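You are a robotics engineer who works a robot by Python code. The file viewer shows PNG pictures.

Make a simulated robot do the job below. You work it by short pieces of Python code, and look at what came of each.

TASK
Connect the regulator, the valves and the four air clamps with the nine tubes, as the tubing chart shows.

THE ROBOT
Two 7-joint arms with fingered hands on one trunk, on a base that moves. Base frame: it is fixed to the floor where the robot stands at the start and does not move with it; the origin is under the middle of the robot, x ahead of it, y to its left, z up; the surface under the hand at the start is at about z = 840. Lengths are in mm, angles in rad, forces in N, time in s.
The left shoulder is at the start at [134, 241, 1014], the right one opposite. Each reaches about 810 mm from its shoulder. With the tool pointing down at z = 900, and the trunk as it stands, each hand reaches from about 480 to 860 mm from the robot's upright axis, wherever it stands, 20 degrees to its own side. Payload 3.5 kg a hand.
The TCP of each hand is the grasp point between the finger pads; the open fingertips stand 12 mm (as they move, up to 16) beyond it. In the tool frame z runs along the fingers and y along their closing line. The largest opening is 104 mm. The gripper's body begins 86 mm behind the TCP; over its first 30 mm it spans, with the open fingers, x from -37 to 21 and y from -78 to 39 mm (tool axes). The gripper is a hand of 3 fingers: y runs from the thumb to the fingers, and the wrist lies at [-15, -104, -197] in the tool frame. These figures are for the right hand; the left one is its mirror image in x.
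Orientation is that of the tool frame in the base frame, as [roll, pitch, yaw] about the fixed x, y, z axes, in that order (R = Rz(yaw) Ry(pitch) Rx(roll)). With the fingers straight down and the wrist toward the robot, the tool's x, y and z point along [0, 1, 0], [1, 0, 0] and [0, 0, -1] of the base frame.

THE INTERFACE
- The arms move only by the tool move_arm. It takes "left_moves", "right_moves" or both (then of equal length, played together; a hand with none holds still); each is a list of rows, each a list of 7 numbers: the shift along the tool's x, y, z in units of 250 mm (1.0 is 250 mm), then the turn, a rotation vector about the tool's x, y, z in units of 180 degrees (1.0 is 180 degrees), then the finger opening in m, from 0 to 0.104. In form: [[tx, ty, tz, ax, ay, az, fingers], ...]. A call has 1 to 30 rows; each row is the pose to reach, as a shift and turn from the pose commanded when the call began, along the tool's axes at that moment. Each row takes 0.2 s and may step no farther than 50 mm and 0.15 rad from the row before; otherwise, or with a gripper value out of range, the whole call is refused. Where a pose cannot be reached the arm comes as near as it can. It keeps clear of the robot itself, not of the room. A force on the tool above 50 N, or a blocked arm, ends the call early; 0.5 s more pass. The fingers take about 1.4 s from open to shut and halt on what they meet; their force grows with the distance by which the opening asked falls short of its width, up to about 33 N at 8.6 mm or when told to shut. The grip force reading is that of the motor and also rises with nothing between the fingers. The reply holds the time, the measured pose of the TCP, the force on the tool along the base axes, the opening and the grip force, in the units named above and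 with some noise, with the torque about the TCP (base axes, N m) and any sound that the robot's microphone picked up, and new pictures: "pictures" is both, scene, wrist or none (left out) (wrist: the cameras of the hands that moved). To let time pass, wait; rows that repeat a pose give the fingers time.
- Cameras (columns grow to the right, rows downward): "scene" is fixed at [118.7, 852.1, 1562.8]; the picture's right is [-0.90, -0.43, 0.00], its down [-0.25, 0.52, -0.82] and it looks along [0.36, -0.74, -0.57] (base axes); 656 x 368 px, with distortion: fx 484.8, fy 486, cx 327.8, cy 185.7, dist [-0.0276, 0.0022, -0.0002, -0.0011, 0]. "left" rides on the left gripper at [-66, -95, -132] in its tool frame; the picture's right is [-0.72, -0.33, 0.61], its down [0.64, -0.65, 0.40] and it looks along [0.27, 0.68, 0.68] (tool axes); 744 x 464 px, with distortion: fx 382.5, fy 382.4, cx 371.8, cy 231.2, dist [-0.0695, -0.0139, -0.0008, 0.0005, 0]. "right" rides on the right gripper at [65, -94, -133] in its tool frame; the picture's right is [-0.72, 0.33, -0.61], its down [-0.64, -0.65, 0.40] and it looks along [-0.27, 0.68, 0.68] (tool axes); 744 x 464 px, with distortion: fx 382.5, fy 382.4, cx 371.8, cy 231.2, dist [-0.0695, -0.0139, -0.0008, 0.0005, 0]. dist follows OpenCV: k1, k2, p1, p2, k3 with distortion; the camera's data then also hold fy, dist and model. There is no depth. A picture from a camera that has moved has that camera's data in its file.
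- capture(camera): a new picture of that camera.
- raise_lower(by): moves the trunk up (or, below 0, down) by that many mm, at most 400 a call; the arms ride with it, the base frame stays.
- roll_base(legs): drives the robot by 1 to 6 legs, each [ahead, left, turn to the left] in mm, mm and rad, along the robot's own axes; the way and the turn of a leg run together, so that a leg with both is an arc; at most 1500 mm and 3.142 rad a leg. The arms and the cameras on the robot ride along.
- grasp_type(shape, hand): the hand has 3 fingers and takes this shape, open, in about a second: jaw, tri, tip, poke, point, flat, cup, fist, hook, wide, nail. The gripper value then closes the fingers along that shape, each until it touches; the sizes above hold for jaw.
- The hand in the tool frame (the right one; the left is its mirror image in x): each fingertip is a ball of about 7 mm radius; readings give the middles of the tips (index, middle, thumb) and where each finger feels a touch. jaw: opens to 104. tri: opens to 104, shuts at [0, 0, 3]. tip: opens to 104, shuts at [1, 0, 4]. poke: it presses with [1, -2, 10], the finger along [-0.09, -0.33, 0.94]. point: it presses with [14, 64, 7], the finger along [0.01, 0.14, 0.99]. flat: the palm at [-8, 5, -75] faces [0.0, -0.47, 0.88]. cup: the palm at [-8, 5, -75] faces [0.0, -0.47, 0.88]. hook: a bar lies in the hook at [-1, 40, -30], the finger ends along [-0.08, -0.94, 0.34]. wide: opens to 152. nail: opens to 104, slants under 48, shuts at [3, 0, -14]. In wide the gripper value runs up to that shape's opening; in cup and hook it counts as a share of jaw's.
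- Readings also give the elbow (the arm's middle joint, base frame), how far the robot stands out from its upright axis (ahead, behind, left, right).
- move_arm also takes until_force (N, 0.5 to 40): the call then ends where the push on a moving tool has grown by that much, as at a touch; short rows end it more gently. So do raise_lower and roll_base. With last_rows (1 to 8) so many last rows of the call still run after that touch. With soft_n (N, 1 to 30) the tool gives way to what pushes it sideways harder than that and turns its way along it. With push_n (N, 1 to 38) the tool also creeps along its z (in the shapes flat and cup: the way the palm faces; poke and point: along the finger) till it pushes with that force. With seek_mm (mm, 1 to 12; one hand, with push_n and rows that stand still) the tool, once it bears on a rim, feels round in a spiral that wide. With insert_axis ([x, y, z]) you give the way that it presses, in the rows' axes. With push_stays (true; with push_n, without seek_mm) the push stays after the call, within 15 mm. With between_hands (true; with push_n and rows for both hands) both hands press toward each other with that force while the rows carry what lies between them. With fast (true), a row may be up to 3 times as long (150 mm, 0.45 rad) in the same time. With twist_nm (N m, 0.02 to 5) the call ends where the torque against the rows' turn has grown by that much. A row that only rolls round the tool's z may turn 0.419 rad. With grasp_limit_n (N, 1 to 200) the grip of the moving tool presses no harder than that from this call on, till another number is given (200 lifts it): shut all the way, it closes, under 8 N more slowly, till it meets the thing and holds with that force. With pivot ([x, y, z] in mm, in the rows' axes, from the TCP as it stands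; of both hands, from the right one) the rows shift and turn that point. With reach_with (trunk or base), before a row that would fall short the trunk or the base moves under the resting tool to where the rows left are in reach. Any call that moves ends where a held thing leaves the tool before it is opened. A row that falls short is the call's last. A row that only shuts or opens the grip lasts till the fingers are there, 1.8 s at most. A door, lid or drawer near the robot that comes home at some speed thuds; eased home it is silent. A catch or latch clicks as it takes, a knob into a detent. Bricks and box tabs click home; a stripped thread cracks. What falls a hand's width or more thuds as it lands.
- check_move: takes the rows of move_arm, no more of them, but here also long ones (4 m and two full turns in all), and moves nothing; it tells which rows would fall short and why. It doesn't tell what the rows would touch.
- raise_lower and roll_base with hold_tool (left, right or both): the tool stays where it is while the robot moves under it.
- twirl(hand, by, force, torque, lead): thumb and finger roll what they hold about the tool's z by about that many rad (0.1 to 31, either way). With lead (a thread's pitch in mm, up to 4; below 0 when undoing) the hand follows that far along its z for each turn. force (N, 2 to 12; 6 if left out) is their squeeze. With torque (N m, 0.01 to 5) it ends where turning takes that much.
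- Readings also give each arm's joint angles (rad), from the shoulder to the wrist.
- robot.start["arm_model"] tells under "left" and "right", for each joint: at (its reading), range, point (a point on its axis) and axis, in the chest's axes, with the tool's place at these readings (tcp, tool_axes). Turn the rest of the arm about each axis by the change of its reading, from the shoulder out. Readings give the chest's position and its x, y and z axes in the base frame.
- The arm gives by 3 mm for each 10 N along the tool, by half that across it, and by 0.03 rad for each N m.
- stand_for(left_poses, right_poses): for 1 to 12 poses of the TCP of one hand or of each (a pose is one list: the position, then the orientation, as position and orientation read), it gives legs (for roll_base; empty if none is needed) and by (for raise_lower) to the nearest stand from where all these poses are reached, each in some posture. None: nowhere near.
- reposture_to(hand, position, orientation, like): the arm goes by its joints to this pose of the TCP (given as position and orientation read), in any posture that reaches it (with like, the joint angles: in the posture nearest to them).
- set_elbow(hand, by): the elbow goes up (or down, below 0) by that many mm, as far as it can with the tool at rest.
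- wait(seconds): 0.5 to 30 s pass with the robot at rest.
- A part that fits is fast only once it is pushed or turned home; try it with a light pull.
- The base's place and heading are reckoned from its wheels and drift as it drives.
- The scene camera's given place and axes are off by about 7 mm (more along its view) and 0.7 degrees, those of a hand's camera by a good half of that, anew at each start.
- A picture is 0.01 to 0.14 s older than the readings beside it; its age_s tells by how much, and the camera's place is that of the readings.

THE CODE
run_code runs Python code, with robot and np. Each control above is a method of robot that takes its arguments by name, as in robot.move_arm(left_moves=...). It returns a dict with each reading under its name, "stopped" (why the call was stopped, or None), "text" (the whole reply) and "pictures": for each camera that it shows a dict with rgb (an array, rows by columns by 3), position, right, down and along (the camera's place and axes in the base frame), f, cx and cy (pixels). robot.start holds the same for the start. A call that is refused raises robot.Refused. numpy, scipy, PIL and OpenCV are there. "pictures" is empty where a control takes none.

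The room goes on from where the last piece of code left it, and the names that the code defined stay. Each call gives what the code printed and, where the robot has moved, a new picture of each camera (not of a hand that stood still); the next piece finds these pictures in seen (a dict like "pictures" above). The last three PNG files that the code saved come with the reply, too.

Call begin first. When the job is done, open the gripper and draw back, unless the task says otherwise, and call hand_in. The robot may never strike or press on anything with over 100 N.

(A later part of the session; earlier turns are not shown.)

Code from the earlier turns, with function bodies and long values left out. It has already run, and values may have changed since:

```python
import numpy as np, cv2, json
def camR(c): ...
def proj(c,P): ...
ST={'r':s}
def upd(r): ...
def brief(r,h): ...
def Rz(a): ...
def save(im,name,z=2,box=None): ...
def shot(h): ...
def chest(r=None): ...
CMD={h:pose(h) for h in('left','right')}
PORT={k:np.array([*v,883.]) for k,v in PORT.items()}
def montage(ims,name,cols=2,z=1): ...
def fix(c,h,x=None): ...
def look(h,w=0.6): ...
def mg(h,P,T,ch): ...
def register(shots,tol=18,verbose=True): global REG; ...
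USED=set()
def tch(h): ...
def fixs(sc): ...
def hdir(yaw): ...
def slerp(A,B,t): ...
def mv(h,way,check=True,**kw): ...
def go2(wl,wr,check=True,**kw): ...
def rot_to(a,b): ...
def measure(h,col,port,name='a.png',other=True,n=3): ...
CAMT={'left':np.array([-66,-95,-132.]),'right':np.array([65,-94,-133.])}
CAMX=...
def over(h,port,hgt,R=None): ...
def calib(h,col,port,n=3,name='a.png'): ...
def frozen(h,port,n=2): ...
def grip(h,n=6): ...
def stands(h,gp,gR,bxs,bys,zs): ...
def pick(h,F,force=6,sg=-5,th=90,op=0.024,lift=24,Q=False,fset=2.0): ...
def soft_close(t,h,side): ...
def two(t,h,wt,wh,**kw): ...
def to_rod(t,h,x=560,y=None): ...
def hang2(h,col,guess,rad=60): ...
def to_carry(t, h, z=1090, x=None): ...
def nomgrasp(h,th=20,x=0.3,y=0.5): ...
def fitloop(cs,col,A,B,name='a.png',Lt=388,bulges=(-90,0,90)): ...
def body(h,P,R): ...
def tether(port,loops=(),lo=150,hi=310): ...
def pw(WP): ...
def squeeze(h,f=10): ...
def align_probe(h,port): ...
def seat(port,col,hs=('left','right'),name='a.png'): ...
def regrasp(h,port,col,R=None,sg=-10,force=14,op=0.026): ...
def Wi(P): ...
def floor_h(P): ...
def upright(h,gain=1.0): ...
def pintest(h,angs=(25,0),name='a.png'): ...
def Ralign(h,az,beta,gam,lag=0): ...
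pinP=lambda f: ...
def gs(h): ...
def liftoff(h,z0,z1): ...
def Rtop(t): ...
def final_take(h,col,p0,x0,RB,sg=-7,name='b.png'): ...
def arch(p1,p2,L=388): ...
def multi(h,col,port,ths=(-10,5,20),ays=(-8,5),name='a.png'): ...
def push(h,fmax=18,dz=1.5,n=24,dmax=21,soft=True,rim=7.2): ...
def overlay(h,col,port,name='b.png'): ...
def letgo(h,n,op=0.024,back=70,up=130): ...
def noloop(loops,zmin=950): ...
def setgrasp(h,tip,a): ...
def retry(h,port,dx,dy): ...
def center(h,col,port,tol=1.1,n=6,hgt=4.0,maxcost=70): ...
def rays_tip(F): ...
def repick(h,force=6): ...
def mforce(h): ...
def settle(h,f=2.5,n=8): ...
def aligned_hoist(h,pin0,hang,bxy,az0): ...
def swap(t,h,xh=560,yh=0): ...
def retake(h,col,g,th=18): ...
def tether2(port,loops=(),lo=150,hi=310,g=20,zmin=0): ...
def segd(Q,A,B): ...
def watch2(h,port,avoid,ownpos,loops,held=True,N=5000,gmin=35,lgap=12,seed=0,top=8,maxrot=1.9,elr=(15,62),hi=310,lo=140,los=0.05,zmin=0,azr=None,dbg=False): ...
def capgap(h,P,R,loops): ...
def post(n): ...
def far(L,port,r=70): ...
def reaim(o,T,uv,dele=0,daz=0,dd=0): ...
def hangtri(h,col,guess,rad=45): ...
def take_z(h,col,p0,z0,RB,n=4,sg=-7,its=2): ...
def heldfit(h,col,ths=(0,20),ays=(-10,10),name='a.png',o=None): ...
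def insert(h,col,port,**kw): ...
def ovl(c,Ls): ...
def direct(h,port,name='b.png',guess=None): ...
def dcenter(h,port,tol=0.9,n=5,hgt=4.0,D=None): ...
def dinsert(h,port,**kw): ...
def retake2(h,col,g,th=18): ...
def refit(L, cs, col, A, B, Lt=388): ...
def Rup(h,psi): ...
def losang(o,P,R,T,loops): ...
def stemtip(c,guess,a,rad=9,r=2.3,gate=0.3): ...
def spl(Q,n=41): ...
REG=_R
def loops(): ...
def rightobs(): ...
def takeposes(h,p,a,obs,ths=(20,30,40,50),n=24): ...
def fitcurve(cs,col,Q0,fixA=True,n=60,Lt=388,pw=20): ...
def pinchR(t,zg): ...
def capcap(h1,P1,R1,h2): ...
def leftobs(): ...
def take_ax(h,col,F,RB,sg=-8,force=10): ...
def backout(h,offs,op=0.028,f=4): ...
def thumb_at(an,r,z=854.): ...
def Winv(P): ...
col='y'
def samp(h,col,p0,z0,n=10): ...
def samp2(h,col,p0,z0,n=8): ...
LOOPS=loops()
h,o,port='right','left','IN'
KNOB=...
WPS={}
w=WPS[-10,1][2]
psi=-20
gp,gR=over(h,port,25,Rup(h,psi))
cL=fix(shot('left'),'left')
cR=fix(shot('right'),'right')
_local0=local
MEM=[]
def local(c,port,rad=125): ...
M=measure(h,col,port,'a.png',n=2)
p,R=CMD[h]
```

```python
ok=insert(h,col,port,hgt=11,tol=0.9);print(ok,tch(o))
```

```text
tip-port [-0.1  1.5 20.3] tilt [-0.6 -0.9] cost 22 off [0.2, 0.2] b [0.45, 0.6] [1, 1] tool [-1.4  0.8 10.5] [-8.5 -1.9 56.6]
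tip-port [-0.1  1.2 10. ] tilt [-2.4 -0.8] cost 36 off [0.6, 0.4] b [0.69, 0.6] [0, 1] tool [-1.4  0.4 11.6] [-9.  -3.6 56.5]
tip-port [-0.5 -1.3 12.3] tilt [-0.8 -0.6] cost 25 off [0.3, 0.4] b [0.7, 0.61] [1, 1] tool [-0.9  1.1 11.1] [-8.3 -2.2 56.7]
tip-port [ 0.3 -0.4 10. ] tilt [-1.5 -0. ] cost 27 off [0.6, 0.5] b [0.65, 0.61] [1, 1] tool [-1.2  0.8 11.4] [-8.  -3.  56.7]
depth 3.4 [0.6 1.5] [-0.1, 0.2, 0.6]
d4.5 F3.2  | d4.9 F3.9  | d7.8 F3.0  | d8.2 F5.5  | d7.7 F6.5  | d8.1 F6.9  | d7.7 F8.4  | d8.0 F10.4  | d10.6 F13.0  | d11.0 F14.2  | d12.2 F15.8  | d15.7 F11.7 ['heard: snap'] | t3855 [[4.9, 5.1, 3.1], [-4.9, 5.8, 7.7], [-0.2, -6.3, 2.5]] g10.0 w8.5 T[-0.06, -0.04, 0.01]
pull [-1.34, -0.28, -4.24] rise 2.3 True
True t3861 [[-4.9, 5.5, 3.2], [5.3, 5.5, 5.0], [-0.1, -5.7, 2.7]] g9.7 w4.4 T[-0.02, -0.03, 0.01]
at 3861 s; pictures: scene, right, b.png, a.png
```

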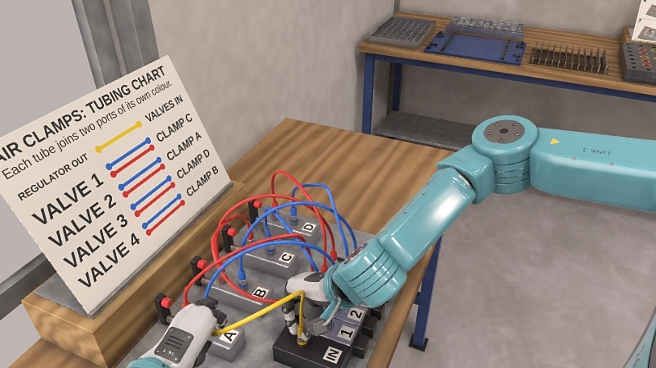

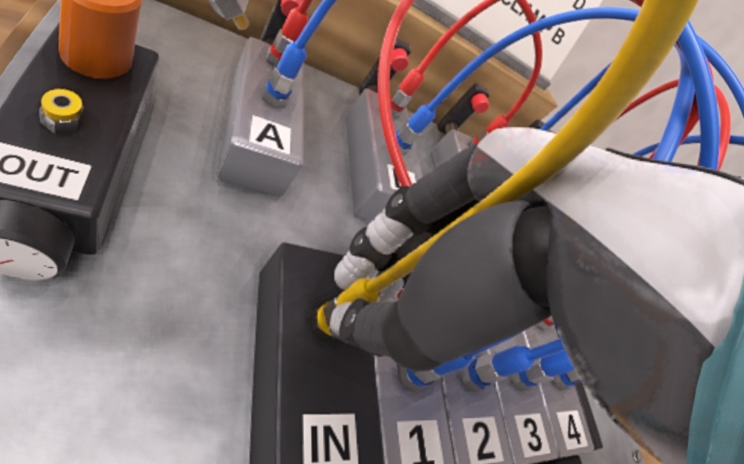

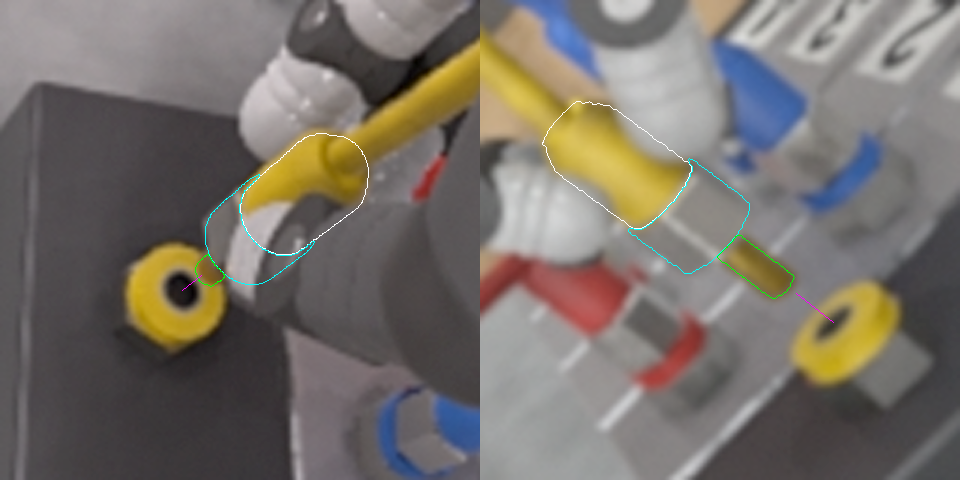

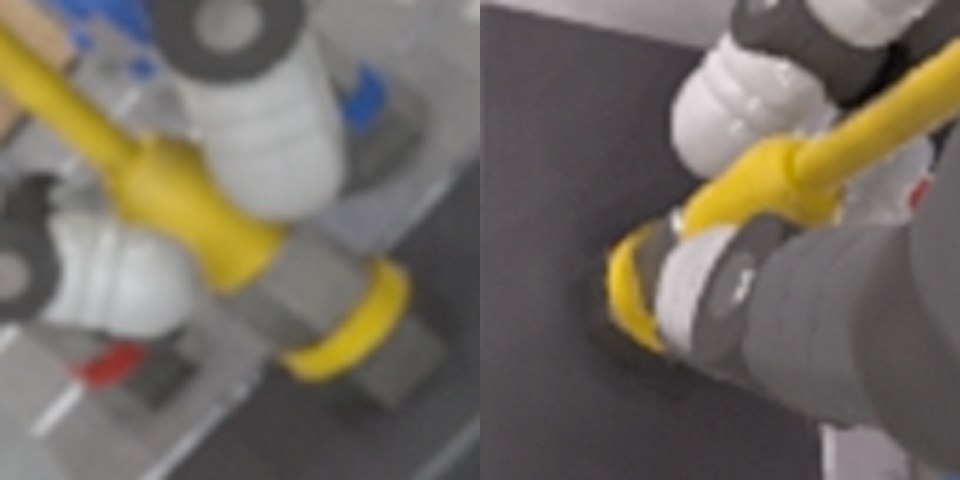

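```python
USED.add('IN');p,R=CMD[h]
offs=[[-3,-6,40],[-8,-14,100],[-14,-22,170],[-45,-45,235]]
print([min(capgap(h,p+np.array(d),R,LOOPS)) for d in offs])
backout('right',offs,op=0.028);print(tch(o),ST['r']['left_contact_force'])
```

```text
[7, 16, 41, 102]
t3875 right p[ 278.   437.9 1159.4] F[-0.7 -0.7 -0.5] w29.8 g0.0 stop:None []
t3875 [[-5.0, 5.4, 3.2], [5.1, 5.3, 6.4], [0.6, -5.6, 3.4]] g10.2 w4.1 T[0.01, -0.01, 0.01] [0.1, 0.5, -0.4]
at 3875 s; pictures: scene, right
```

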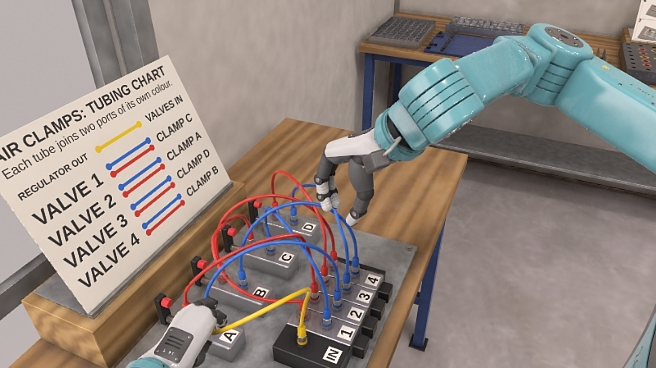

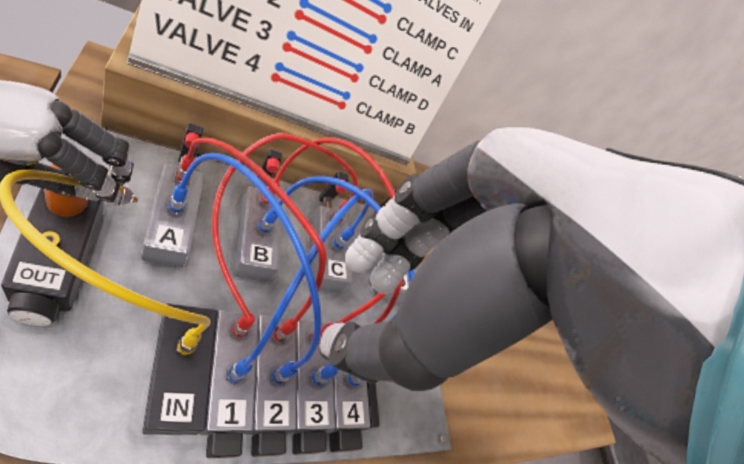

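```python
h,o,port='left','right','OUT'
print(np.round(KNOB.mean(0)),PORT['OUT'])
save(ovl(fix(shot('right'),'right'),[np.repeat(KNOB,2,0)]),'a.png',2,(0,60,300,360))
YA=arch('IN','OUT');print(YA[:,2].max())
OBS=LOOPS+[post(n) for n in USED]+[KNOB,YA]
for psi in(-45,-20,10):
    gp,gR=over(h,port,22,Rup(h,psi));gp2,_=over(h,port,-14,Rup(h,psi));print('psi',psi,gp,capgap(h,gp2,gR,[KNOB]),mg(h,gp,gR,chest()))
    WPS[psi,2]=watch2(o,port,body(h,gp,gR),gp+gR@CAMT[h],LOOPS+[post(n) for n in USED]+[far(YA,port)],held=False,top=5,dbg=True,N=7000,zmin=900)
```

```text
[442. 637. 924.] [390.4 632.4 903.4]
1093.335047546197
psi -45 [389.7 633.2 960. ] [2] 0.92
2048 {'g': 17300, 't': 1966, 'l': 7862, 'los': 58, 'occ': 71, 'ik': 58}
[ 327.2  562.9 1042.6] z [ 0.9  0.2 -0.4] y [0.2 0.6 0.8] [-0.7  0.3] el 16 az -157 d 260 mm 0.74 gap 46 lg 26 bl 53 los 0.31 sc 3.2
[ 314.1  559.7 1022.1] z [ 0.7  0.4 -0.6] y [0.3 0.6 0.7] [-0.4  0.3] el 18 az -149 d 290 mm 0.71 gap 55 lg 25 bl 56 los 0.28 sc 3.4
[ 318.2  573.6 1049.8] z [ 0.9  0.  -0.4] y [0.3 0.7 0.7] [-0.8  0.2] el 16 az -161 d 260 mm 0.67 gap 40 lg 33 bl 51 los 0.31 sc 3.4
[307.4 572.6 999.2] z [ 0.6  0.4 -0.7] y [0.1 0.8 0.6] [-0.3  0.3] el 17 az -145 d 290 mm 0.78 gap 51 lg 35 bl 59 los 0.28 sc 3.4
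[ 321.2  574.  1038. ] z [ 0.6  0.5 -0.7] y [-0.   0.8  0.6] [-0.4  0.4] el 24 az -137 d 290 mm 0.88 gap 41 lg 21 bl 58 los 0.27 sc 3.6
psi -20 [389.4 632.8 960. ] [3] 1.03
1931 {'g': 18461, 't': 1966, 'l': 7371, 'los': 57, 'occ': 58, 'ik': 499}
[346.8 554.8 980. ] z [ 0.9  0.  -0.4] y [ 0.4 -0.5  0.8] [-0.7  0.4] el 21 az 173 d 200 mm 0.23 gap 37 lg 23 bl 36 los 0.42 sc 4.0
psi 10 [389.4 632.3 960. ] [7] 0.92
1894 {'g': 19497, 't': 1966, 'l': 6213, 'occ': 39, 'los': 57, 'ik': 500}
at 3875 s; pictures: a.png
```

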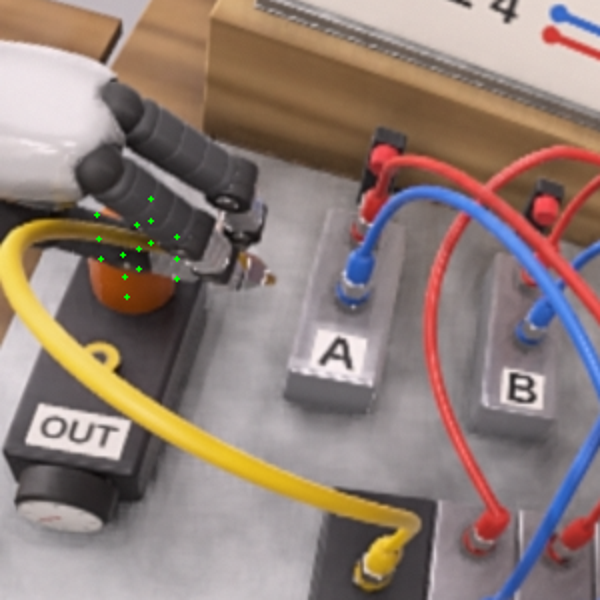

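```python
gp,gR=over(h,port,22,Rup(h,-45))
mv(h,[(CMD[h][0]+[-15,15,45],slerp(CMD[h][1],gR,0.4)),(gp+[-10,15,95],gR)],step=8,astep=0.06);print(tch(h),ST['r']['left_contact_force'])
cL=fix(look('left'),'left');cR=fix(shot('right'),'right');cS=fixs(shot('scene'))
def omask(im):
    f=im.astype(np.float32);R_,G_,B_=f[...,0],f[...,1],f[...,2];return (R_>1.55*G_)&(G_>1.45*B_)&(R_>2.6*B_)&(R_>90)
ims=[]
for c in(cL,cR):
    im=c['rgb'].copy();m=omask(im);im[m]=(0,255,0);ims.append(im)
montage(ims,'a.png',2)
```

```text
t3879 [[-4.2, 4.6, 3.1], [5.1, 5.0, 5.1], [0.0, -5.5, 2.6]] g10.4 w3.6 T[0.02, 0.01, -0.02] [-0.3, 0.9, 0.6]
at 3880 s; pictures: scene, left, a.png
```

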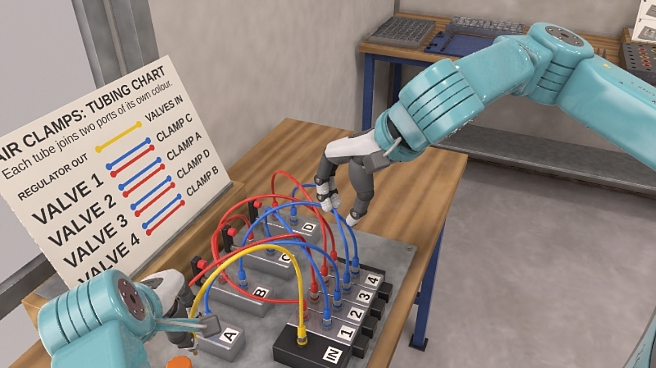

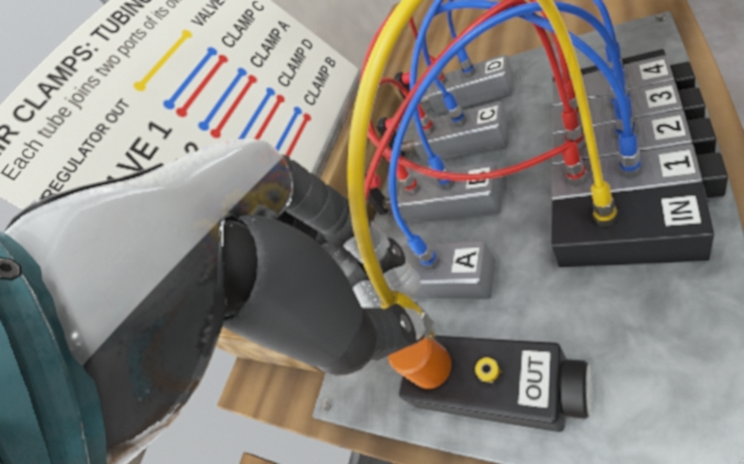

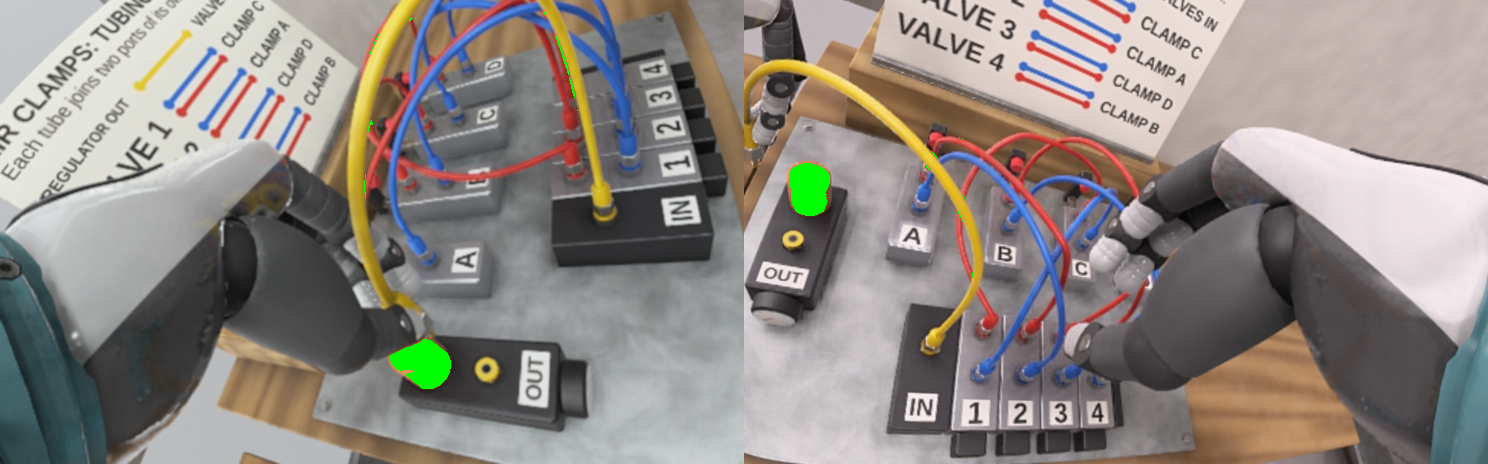

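```python
register([cL,cR],tol=8) ; print(PORT['OUT'])
cl,_=local(cL,'OUT');cr,_=local(cR,'OUT')
ax=Rz(REG[3])@np.array([1,0,0.]);ay=Rz(REG[3])@np.array([0,1,0.])
def cyl(x):
    d,r,z0,z1=x;an=np.radians(np.arange(0,360,10));C=PORT['OUT']+ax*d
    return np.array([[C[0]+r*np.cos(a),C[1]+r*np.sin(a),z] for z in(z0,z1) for a in an])
def sil(c,x,k=3):
    uv=(proj(c,cyl(x))+.5)*k-.5;m=np.zeros((464*k,744*k),np.uint8);cv2.fillConvexPoly(m,cv2.convexHull(np.round(uv*16).astype(np.int32)),255,cv2.LINE_8,4);return cv2.resize(m,(744,464),interpolation=cv2.INTER_AREA)/255.
def om(c):
    f=c['rgb'].astype(np.float32);R_,G_,B_=f[...,0],f[...,1],f[...,2];return ((R_>1.4*G_)&(R_>2.1*B_)&(R_>90)).astype(float)
ML,MR=om(cl),om(cr);WL=np.zeros_like(ML);WL[355:400,405:465]=1;WR=np.zeros_like(MR);WR[155:222,38:95]=1
from scipy.optimize import minimize
so=minimize(lambda x:((sil(cl,x)-ML)**2*WL).sum()+((sil(cr,x)-MR)**2*WR).sum(),[45,17,890,925],method='Nelder-Mead',options=dict(initial_simplex=np.array([45,17,890,925])+np.vstack([np.zeros(4),np.eye(4)*4]),xatol=.2,fatol=.5));print(so.x,so.fun)
d,r,z0,z1=so.x;KNOB=np.vstack([cyl([d,r,z,z+.1]) for z in np.linspace(z0,z1,6)])
for psi in(-90,-75,-60,-45,-30,-15,0,15,30):
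    gp2,gR=over(h,port,-14,Rup(h,psi));print(psi,capgap(h,gp2,gR,[KNOB])[0]+3,mg(h,gp2,gR,chest()))
montage([ovl(cl,[np.repeat(cyl(so.x),2,0)])[300:440,360:560],ovl(cr,[np.repeat(cyl(so.x),2,0)])[140:280,0:200]],'a.png',2,3)
```

```text
REG [-39.19, 85.3, 0.26, 6.27] n 2 rms 0.67
[389.  632.8 904.5]
[ 52.6  19.9 895.2 931.5] 310.5907574009996
-90 17   - 
-75 12   - 
-60 9 0.65
-45 7 0.89
-30 7 0.98
-15 9 1.01
0 12 0.98
15 13 0.89
30 13 0.67
at 3880 s; pictures: a.png
```

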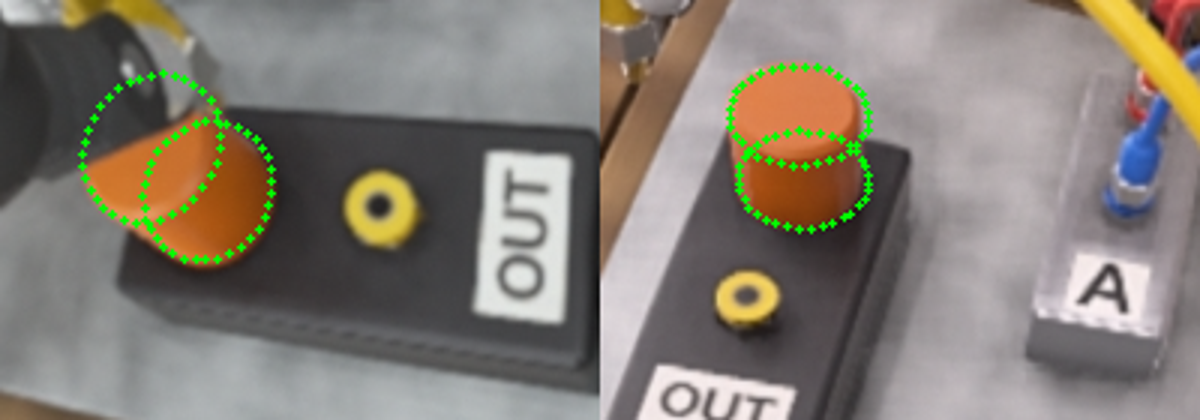

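```python
for psi in(-58,):
    gp,gR=over(h,port,22,Rup(h,psi));print('psi',psi,gp,mg(h,gp,gR,chest()))
    WPS[psi,2]=watch2(o,port,body(h,gp,gR),gp+gR@CAMT[h],LOOPS+[post(n) for n in USED]+[far(YA,port)],held=False,top=8,dbg=True,N=12000,zmin=930,lgap=42,gmin=45)
print(CMD['right'])
```

```text
psi -58 [388.6 633.7 961. ] 0.79
2735 {'g': 29513, 't': 7620, 'l': 12040, 'occ': 30, 'los': 36, 'ik': 57}
[ 288.3  575.3 1026.8] z [ 0.8  0.1 -0.5] y [0.4 0.5 0.8] [-0.5  0.3] el 15 az -168 d 290 mm 0.65 gap 66 lg 60 bl 55 los 0.27 sc 3.3
[ 295.5  597.  1036.8] z [ 0.8  0.3 -0.6] y [0.3 0.6 0.7] [-0.5  0.4] el 19 az -161 d 290 mm 0.68 gap 48 lg 59 bl 56 los 0.27 sc 3.3
[ 293.6  570.1 1058.3] z [ 0.8  0.4 -0.4] y [0.1 0.6 0.8] [-0.7  0.5] el 16 az -155 d 290 mm 0.65 gap 66 lg 42 bl 61 los 0.27 sc 3.4
[ 303.3  576.3 1030.4] z [ 0.7  0.5 -0.6] y [0.1 0.7 0.7] [-0.5  0.4] el 17 az -147 d 290 mm 0.75 gap 53 lg 42 bl 64 los 0.27 sc 3.4
[ 287.8  613.  1004.9] z [ 0.7  0.2 -0.6] y [0.5 0.6 0.7] [-0.3  0.3] el 16 az -170 d 290 mm 0.61 gap 50 lg 72 bl 53 los 0.27 sc 3.5
[ 294.2  579.9 1044.1] z [ 0.8 -0.4 -0.4] y [0.5 0.4 0.7] [-0.8  0.1] el 16 az 177 d 260 mm 0.30 gap 47 lg 54 bl 47 los 0.31 sc 3.6
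[ 282.6  556.6 1009. ] z [ 0.6  0.4 -0.7] y [0.1 0.8 0.6] [-0.3  0.3] el 17 az -145 d 320 mm 0.65 gap 79 lg 52 bl 66 los 0.25 sc 3.7
[203.9 518.6 945. ] z [-0.   0.8 -0.6] y [ 1.  -0.1 -0.3] [-0.3 -0.3] el 29 az -145 d 350 mm 0.46 gap 168 lg 60 bl 56 los 0.21 sc 3.8
(array([ 279.2,  437.1, 1161.7]), array([[ 0.3,  0.9,  0.1],
       [ 0.9, -0.3,  0.1],
       [ 0.1,  0. , -1. ]]))
at 3880 s; pictures: none, as the robot has not moved
```

```python
w=WPS[-58,2][6];gp,gR=over(h,port,22,Rup(h,-58))
mv(h,[(gp+[-8,5,50],gR),(gp+[-4,0,14],gR)],step=8,astep=0.06);print(tch(h))
p,R=CMD[o]
mv(o,[(p+[-45,20,-10],R,0.012),(w['P']+[-60,-25,70],slerp(R,w['R'],0.6)),(w['P']+[-25,-8,10],w['R']),(w['P'],w['R'])],step=10,astep=0.06)
upd(robot.wait(seconds=.5));print(brief(ST['r'],o),tch(h))
cL=fix(shot('left'),'left');cR=fix(shot('right'),'right');register([cL,cR],tol=8);print(PORT['OUT'])
F=multi(h,col,port,ths=(5,20),ays=(-8,5))
```

```text
t3882 [[-5.2, 5.5, 3.8], [5.6, 5.2, 4.5], [0.2, -5.3, 2.8]] g10.1 w3.8 T[0.01, -0.01, 0.01]
t3892 right p[ 280.6  555.5 1007.3] F[-1.   0.  -0.4] w10.4 g0.1 stop:None t3892 [[-5.8, 5.3, 4.0], [5.1, 4.5, 5.1], [0.0, -5.7, 2.6]] g10.4 w3.8 T[-0.04, 0.0, -0.01]
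REG [-40.07, 84.44, -0.1, 6.27] n 2 rms 1.0
[388.2 631.9 904.1]
5 -8 cost 46 [ 4.2 -1.7 39.6] [ 6.3 -3.8 56.8] [0.35, 0.61]
5 5 cost 47 [ 4.2 -1.7 39.6] [ 6.4 -3.9 56.8] [0.35, 0.61]
20 -8 cost 47 [ 4.1 -1.7 39.5] [ 6.2 -4.  56.8] [0.35, 0.61]
20 5 cost 47 [ 4.1 -1.8 39.5] [ 6.3 -3.9 56.8] [0.35, 0.61]
at 3893 s; pictures: scene, right, left, a.png
```

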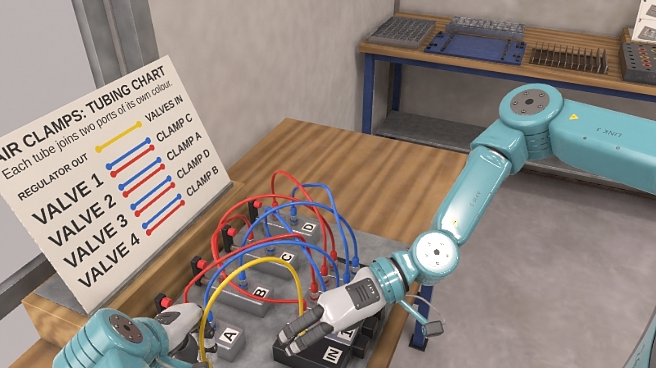

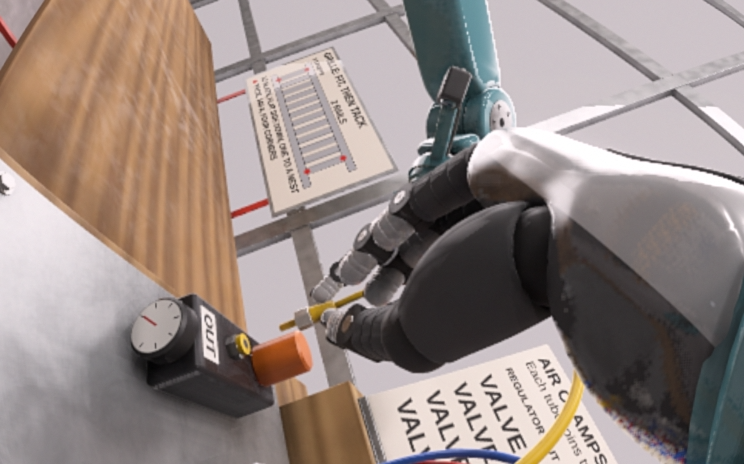

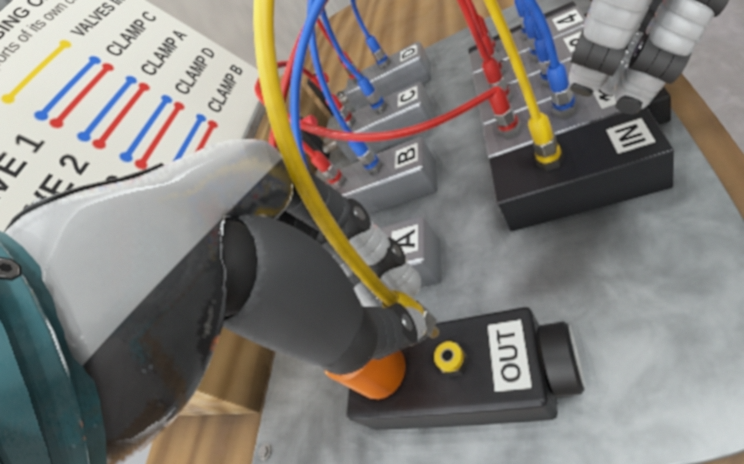

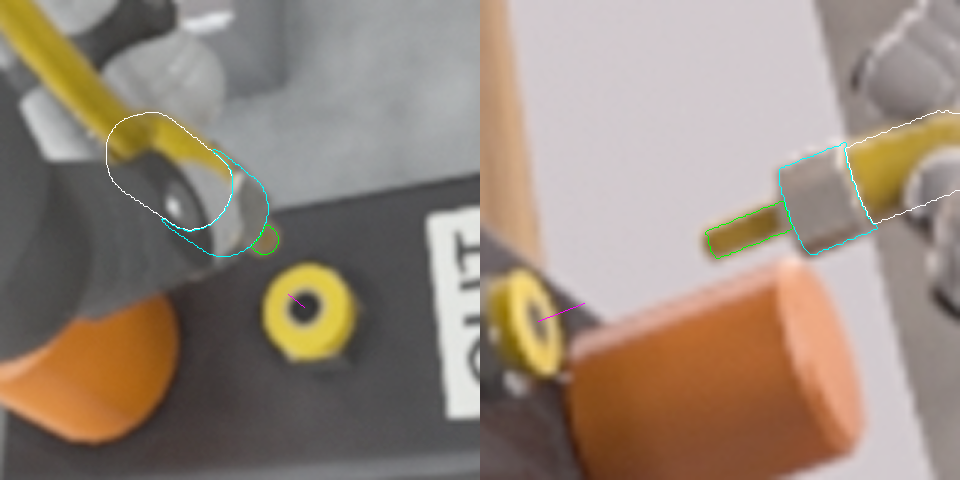

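```python
P,R=reaim(o,PORT[port]+[0,0,20],(-0.36,0.27),dele=2,daz=7);print(P,capgap(o,P,R,[YA]+LOOPS))
if min(capgap(o,P,R,[YA]+LOOPS))>15: mv(o,(P,R),step=6,astep=0.04)
upright(h);M=measure(h,col,port,'a.png',n=2)
p,R=CMD[h];mv(h,(p-M['err']+[0,0,20],R),step=4);upd(robot.wait(seconds=.5))
F=calib(h,col,port,n=2);print(ST['r']['left_contact_force'],tch(h))
gp2,gR=over(h,port,-14);print(capgap(h,gp2,gR,[KNOB])[0]+3)
```

```text
[ 299.4  541.8 1025.5] [39, 109, 55, 159, 143, 110, 92, 121, 75]
tip-port [-6.1 -1.5 31.2] tilt [-1.   0.4] cost 42 off [0.7, 0.5] b [0.39, 0.61] [1, 1] tool [ 1.7 -0.7 14.8] [ 6.1 -4.7 56.8]
tip-port [ 0.3  1.  19.4] tilt [-0.9 -0. ] cost 37 off [0.3, 0.6] b [0.42, 0.61] [1, 1] tool [ 1.4 -0.4 15.7] [ 6.  -4.2 56.8]
tip-port [ 0.3  0.9 19.4] tilt [-0.7  0. ] cost 38 off [0.3, 0.6] b [0.41, 0.62] [1, 1] tool [ 1.5 -0.4 15.8] [ 6.2 -4.1 56.8]
frozen tip [ 4.1 -2.2 40.5] axis [ 6.1 -4.1 56.8] spread [0.1 0.  0.1 0.2 0.  0. ]
[-0.2, -0.8, -0.3] t3901 [[-4.3, 5.0, 2.6], [5.6, 4.2, 5.0], [0.1, -6.6, 2.4]] g10.1 w4.1 T[0.0, -0.02, -0.01]
11
at 3901 s; pictures: scene, right, left, a.png
```

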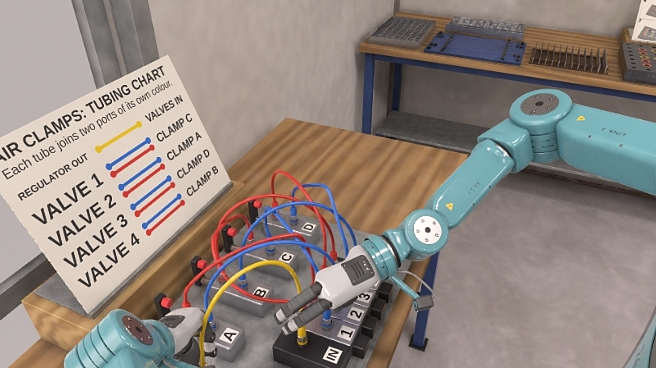

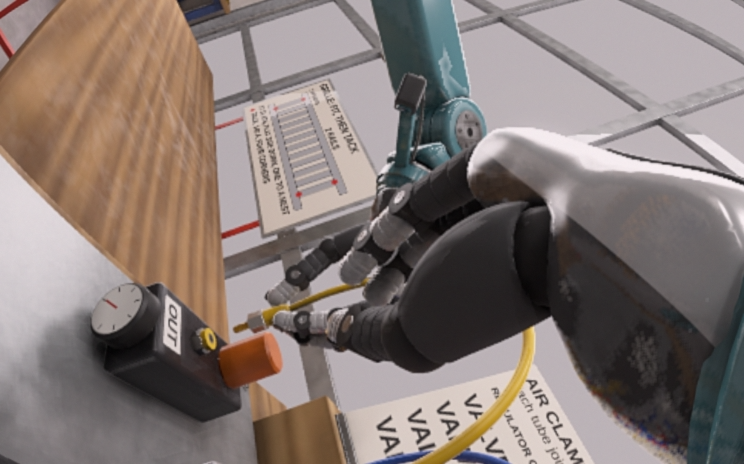

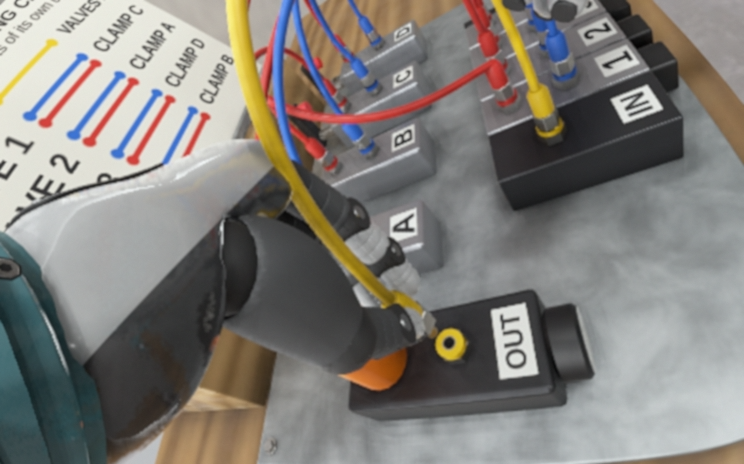

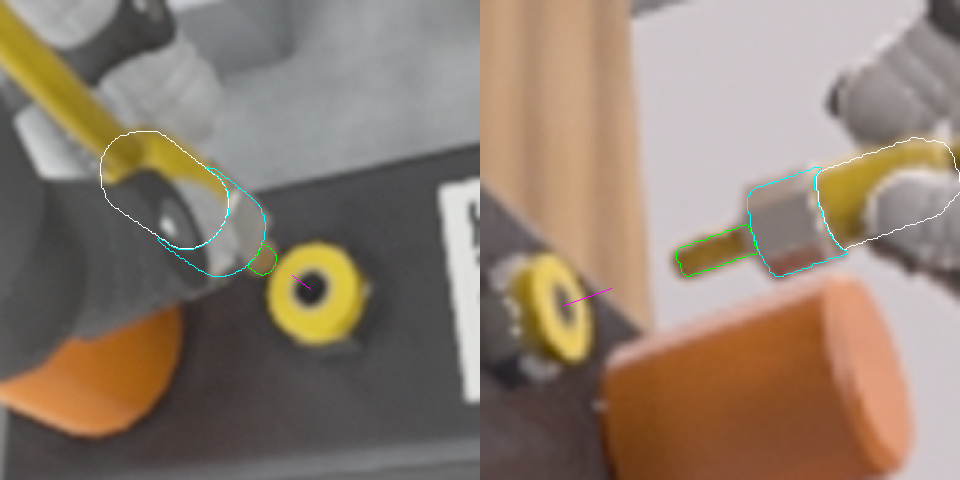

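```python
ok=insert(h,col,port,hgt=13,tol=0.9);print(ok,tch(h))
```

```text
tip-port [-0.2  1.8 19.6] tilt [-1.9  2. ] cost 40 off [0.4, 0.7] b [0.42, 0.63] [1, 1] tool [ 1.4 -0.4 15.5] [ 6.2 -6.4 56.6]
tip-port [ 0.1  0.1 12.8] tilt [-2.4  2.3] cost 38 off [0.2, 0.8] b [0.51, 0.64] [1, 1] tool [ 1.4  0.3 14.5] [ 5.9 -6.9 56.6]
depth 3.6 [0.  0.5] [-0.1, 0.5, -0.7]
d3.8 F2.0  | d4.0 F3.1  | d6.9 F3.4  | d7.7 F4.1  | d8.1 F6.4  | d7.9 F8.5  | d8.7 F9.5  | d9.0 F11.0  | d9.4 F12.0  | d10.3 F14.0  | d12.2 F14.2  | d13.6 F13.2  | d14.5 F14.6  | d15.0 F14.8  | d20.1 F11.8 ['heard: snap'] | t3920 [[-4.3, 4.1, 3.1], [5.4, 5.4, 8.0], [0.5, -7.4, 3.4]] g9.5 w5.8 T[-0.02, -0.04, -0.02]
pull [0.52, 0.05, -5.98] rise 0.3 True
True t3927 [[-4.8, 4.3, 2.6], [4.8, 4.9, 6.3], [0.2, -5.9, 2.9]] g9.6 w4.8 T[0.03, -0.03, 0.01]
at 3927 s; pictures: scene, left, b.png, a.png
```

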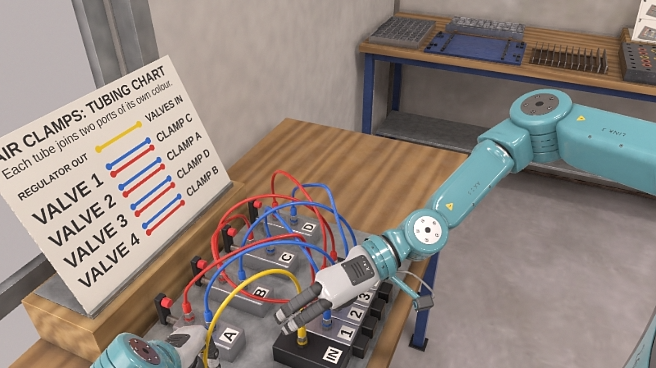

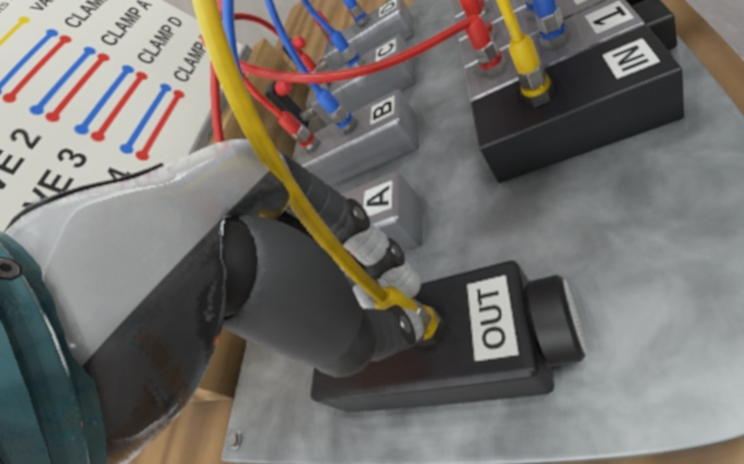

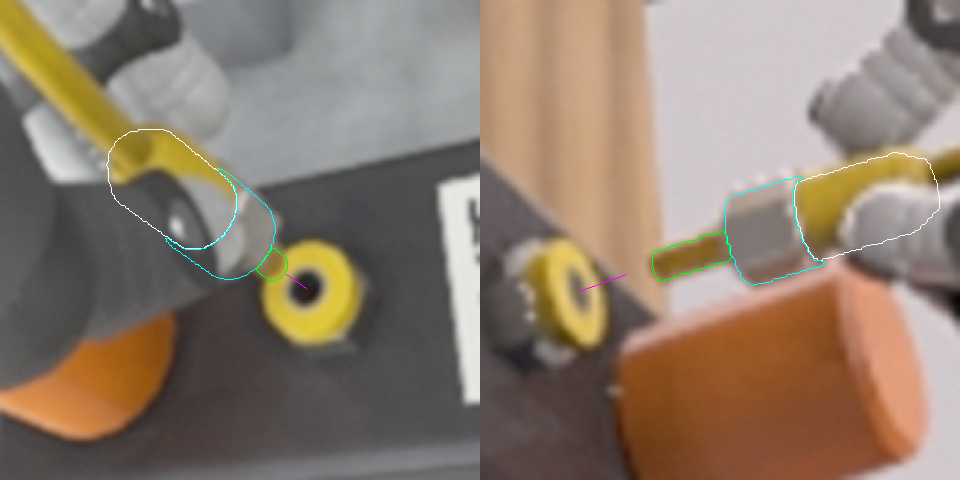

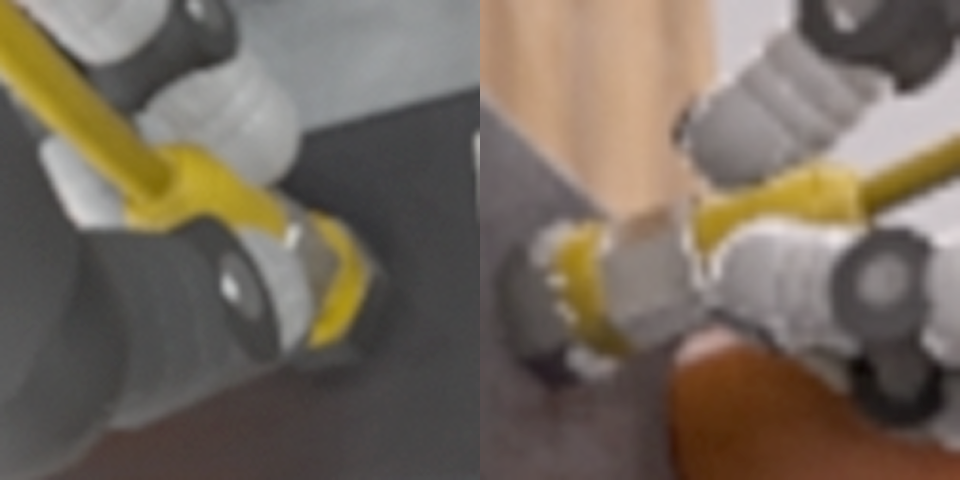

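```python
USED.add('OUT');p,R=CMD[h]
mv(h,[(p,R,0.016),(p,R,0.016)],strict=False);print(tch(h))
r=mv(h,(p+[0,0,22],R),step=3,until_force=4,strict=False);print(brief(r,h))
ok=backout('left',[[4,6,40],[12,20,115],[0,55,210]],op=0.028)
```

```text
t3928 None g0.0 w16.1 T[-0.02, -0.02, 0.0]
t3930 left p[388.9 633.4 946.2] F[ 0.3 -0.2 -0.2] w16.6 g0.1 stop:None
t3942 left p[ 388.   687.6 1157. ] F[0.3 0.2 0.3] w27.9 g0.1 stop:None []
at 3942 s; pictures: scene, left
```

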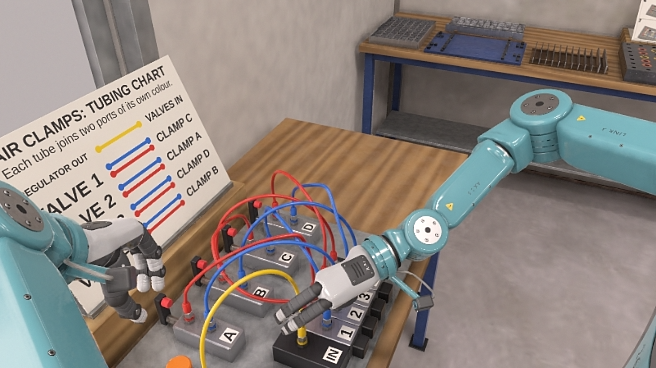

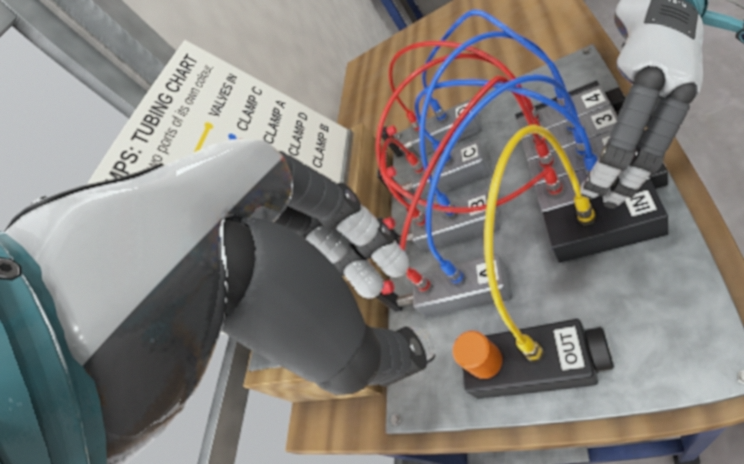

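```python
p,R=CMD['right']
r=mv('right',(p+[-70,-25,30],R),step=6,until_force=4,strict=False);print(brief(r,'right'))
T=(PORT['b2']+PORT['r3'])/2+[0,0,15]
P,R2=reaim('right',T,(-0.55,0.0));print(P,R2,CMD['right'][0]+CMD['right'][1]@CAMT['right'])
def viewpose(h,T,az,el,dist,uv,Rn=None):
    Rn=CMD[h][1] if Rn is None else Rn
    d=-(hdir(az)*np.cos(np.radians(el))+np.array([0,0,1.])*np.sin(np.radians(el)));v=Rn@CAMX[h]@np.array([uv[0],uv[1],1]);v/=np.linalg.norm(v);R=rot_to(v,d)@Rn
    return T-d*dist-R@CAMT[h],R
LOOPS=loops()+[YA]
P,R2=viewpose('right',T,-172,22,330,(-0.5,0.0));print(P,R2,capgap('right',P,R2,LOOPS),mg('right',P,R2,chest()))
```

```text
t3946 right p[ 229.8  515.7 1052.9] F[-0.4  0.4 -0.9] w10.4 g0.0 stop:None
[ 263.4  361.8 1057.2] [[-0.3  0.7  0.6]
 [ 0.5  0.7 -0.5]
 [-0.8  0.2 -0.5]] [  93.7  405.8 1058.4]
[ 209.5  311.8 1051.2] [[-0.3  0.6  0.8]
 [ 0.6  0.7 -0.3]
 [-0.7  0.4 -0.6]] [200, 137, 158, 149, 106, 155, 115, 127, 195]   -
at 3946 s; pictures: scene, right
```

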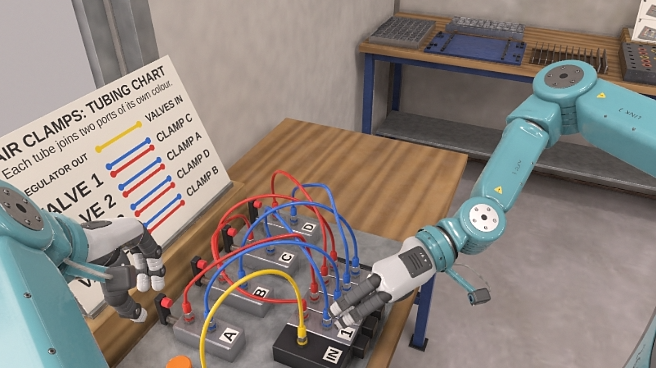

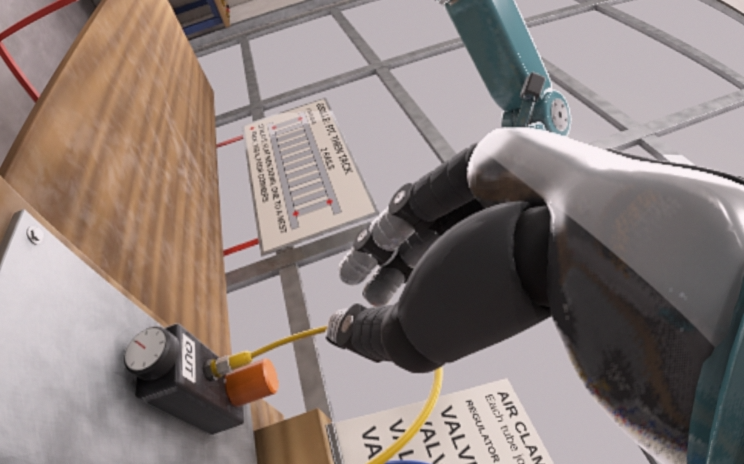

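```python
OBS=LOOPS+[post(n) for n in USED]
bl=body('left',*CMD['left']);lc=CMD['left'][0]+CMD['left'][1]@CAMT['left']
W1=watch2('right','b3',bl,lc,OBS,held=False,top=5,N=6000,zmin=960,lgap=45,gmin=60,los=0,elr=(15,30),azr=(-150,-115),maxrot=1.2)
```

```text
[345.7 221.5 987.2] z [ 0.8  0.1 -0.6] y [0.5 0.5 0.7] [-0.8 -0.2] el 18 az -141 d 200 mm 0.70 gap 432 lg 48 bl 102 los 0.01 sc 2.2
[348.1 225.3 987.8] z [ 0.7  0.1 -0.7] y [0.6 0.4 0.7] [-0.8 -0.2] el 24 az -142 d 200 mm 0.67 gap 427 lg 46 bl 97 los 0.01 sc 2.2
[351.7 211.5 985.8] z [ 0.8  0.  -0.6] y [0.3 0.8 0.5] [-0.5 -0.4] el 16 az -128 d 230 mm 0.61 gap 436 lg 51 bl 111 los 0.01 sc 2.4
[361.6 224.4 995.9] z [ 0.6  0.5 -0.6] y [0.4 0.5 0.8] [-0.8  0. ] el 17 az -122 d 230 mm 1.18 gap 443 lg 54 bl 112 los 0.01 sc 2.5
[ 337.2  223.3 1001.6] z [ 0.6 -0.  -0.8] y [0.6 0.7 0.4] [-0.6 -0.3] el 28 az -139 d 230 mm 0.61 gap 418 lg 45 bl 95 los 0.01 sc 2.5
at 3946 s; pictures: none, as the robot has not moved
```

```python
w=W1[2];p,R=CMD['right']
way=[(np.array([215,400,1090.]),R),(np.array([240,240,1090.]),slerp(R,w['R'],0.7)),(w['P']+[-25,-15,25],w['R'])]
print([min(capgap('right',a,b,LOOPS)) for a,b in way])
mv('right',way,step=12,astep=0.06)
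def zooms(c,names,name,half=22,cols=4,sz=260):
    ims=[]
    for n in names:
        P=PORT[n]+[0,0,9];q=(P-c['position'])@camR(c);sc=c['f']/q[2];u,v=proj(c,P)[0];e=proj(c,P+[0,0,10])[0]-(u,v);an=np.degrees(np.arctan2(e[0],-e[1]))
        M=cv2.getRotationMatrix2D((float(u),float(v)),float(an),sz/(2*half*sc));M[:,2]+=(sz/2-u,sz/2-v)
        im=(255*(cv2.warpAffine(c['rgb'],M,(sz,sz),flags=cv2.INTER_CUBIC)/255.)**.8).astype(np.uint8);cv2.putText(im,n,(4,20),0,0.7,(0,255,0),2);ims.append(im)
    montage(ims,name,cols)
c=fix(look('right'),'right');zooms(c,['b1','b2','b3','b4','r1','r2','r3','r4'],'a.png',half=28)
```

```text
[104, 116, 84]
at 3955 s; pictures: scene, right, a.png
```

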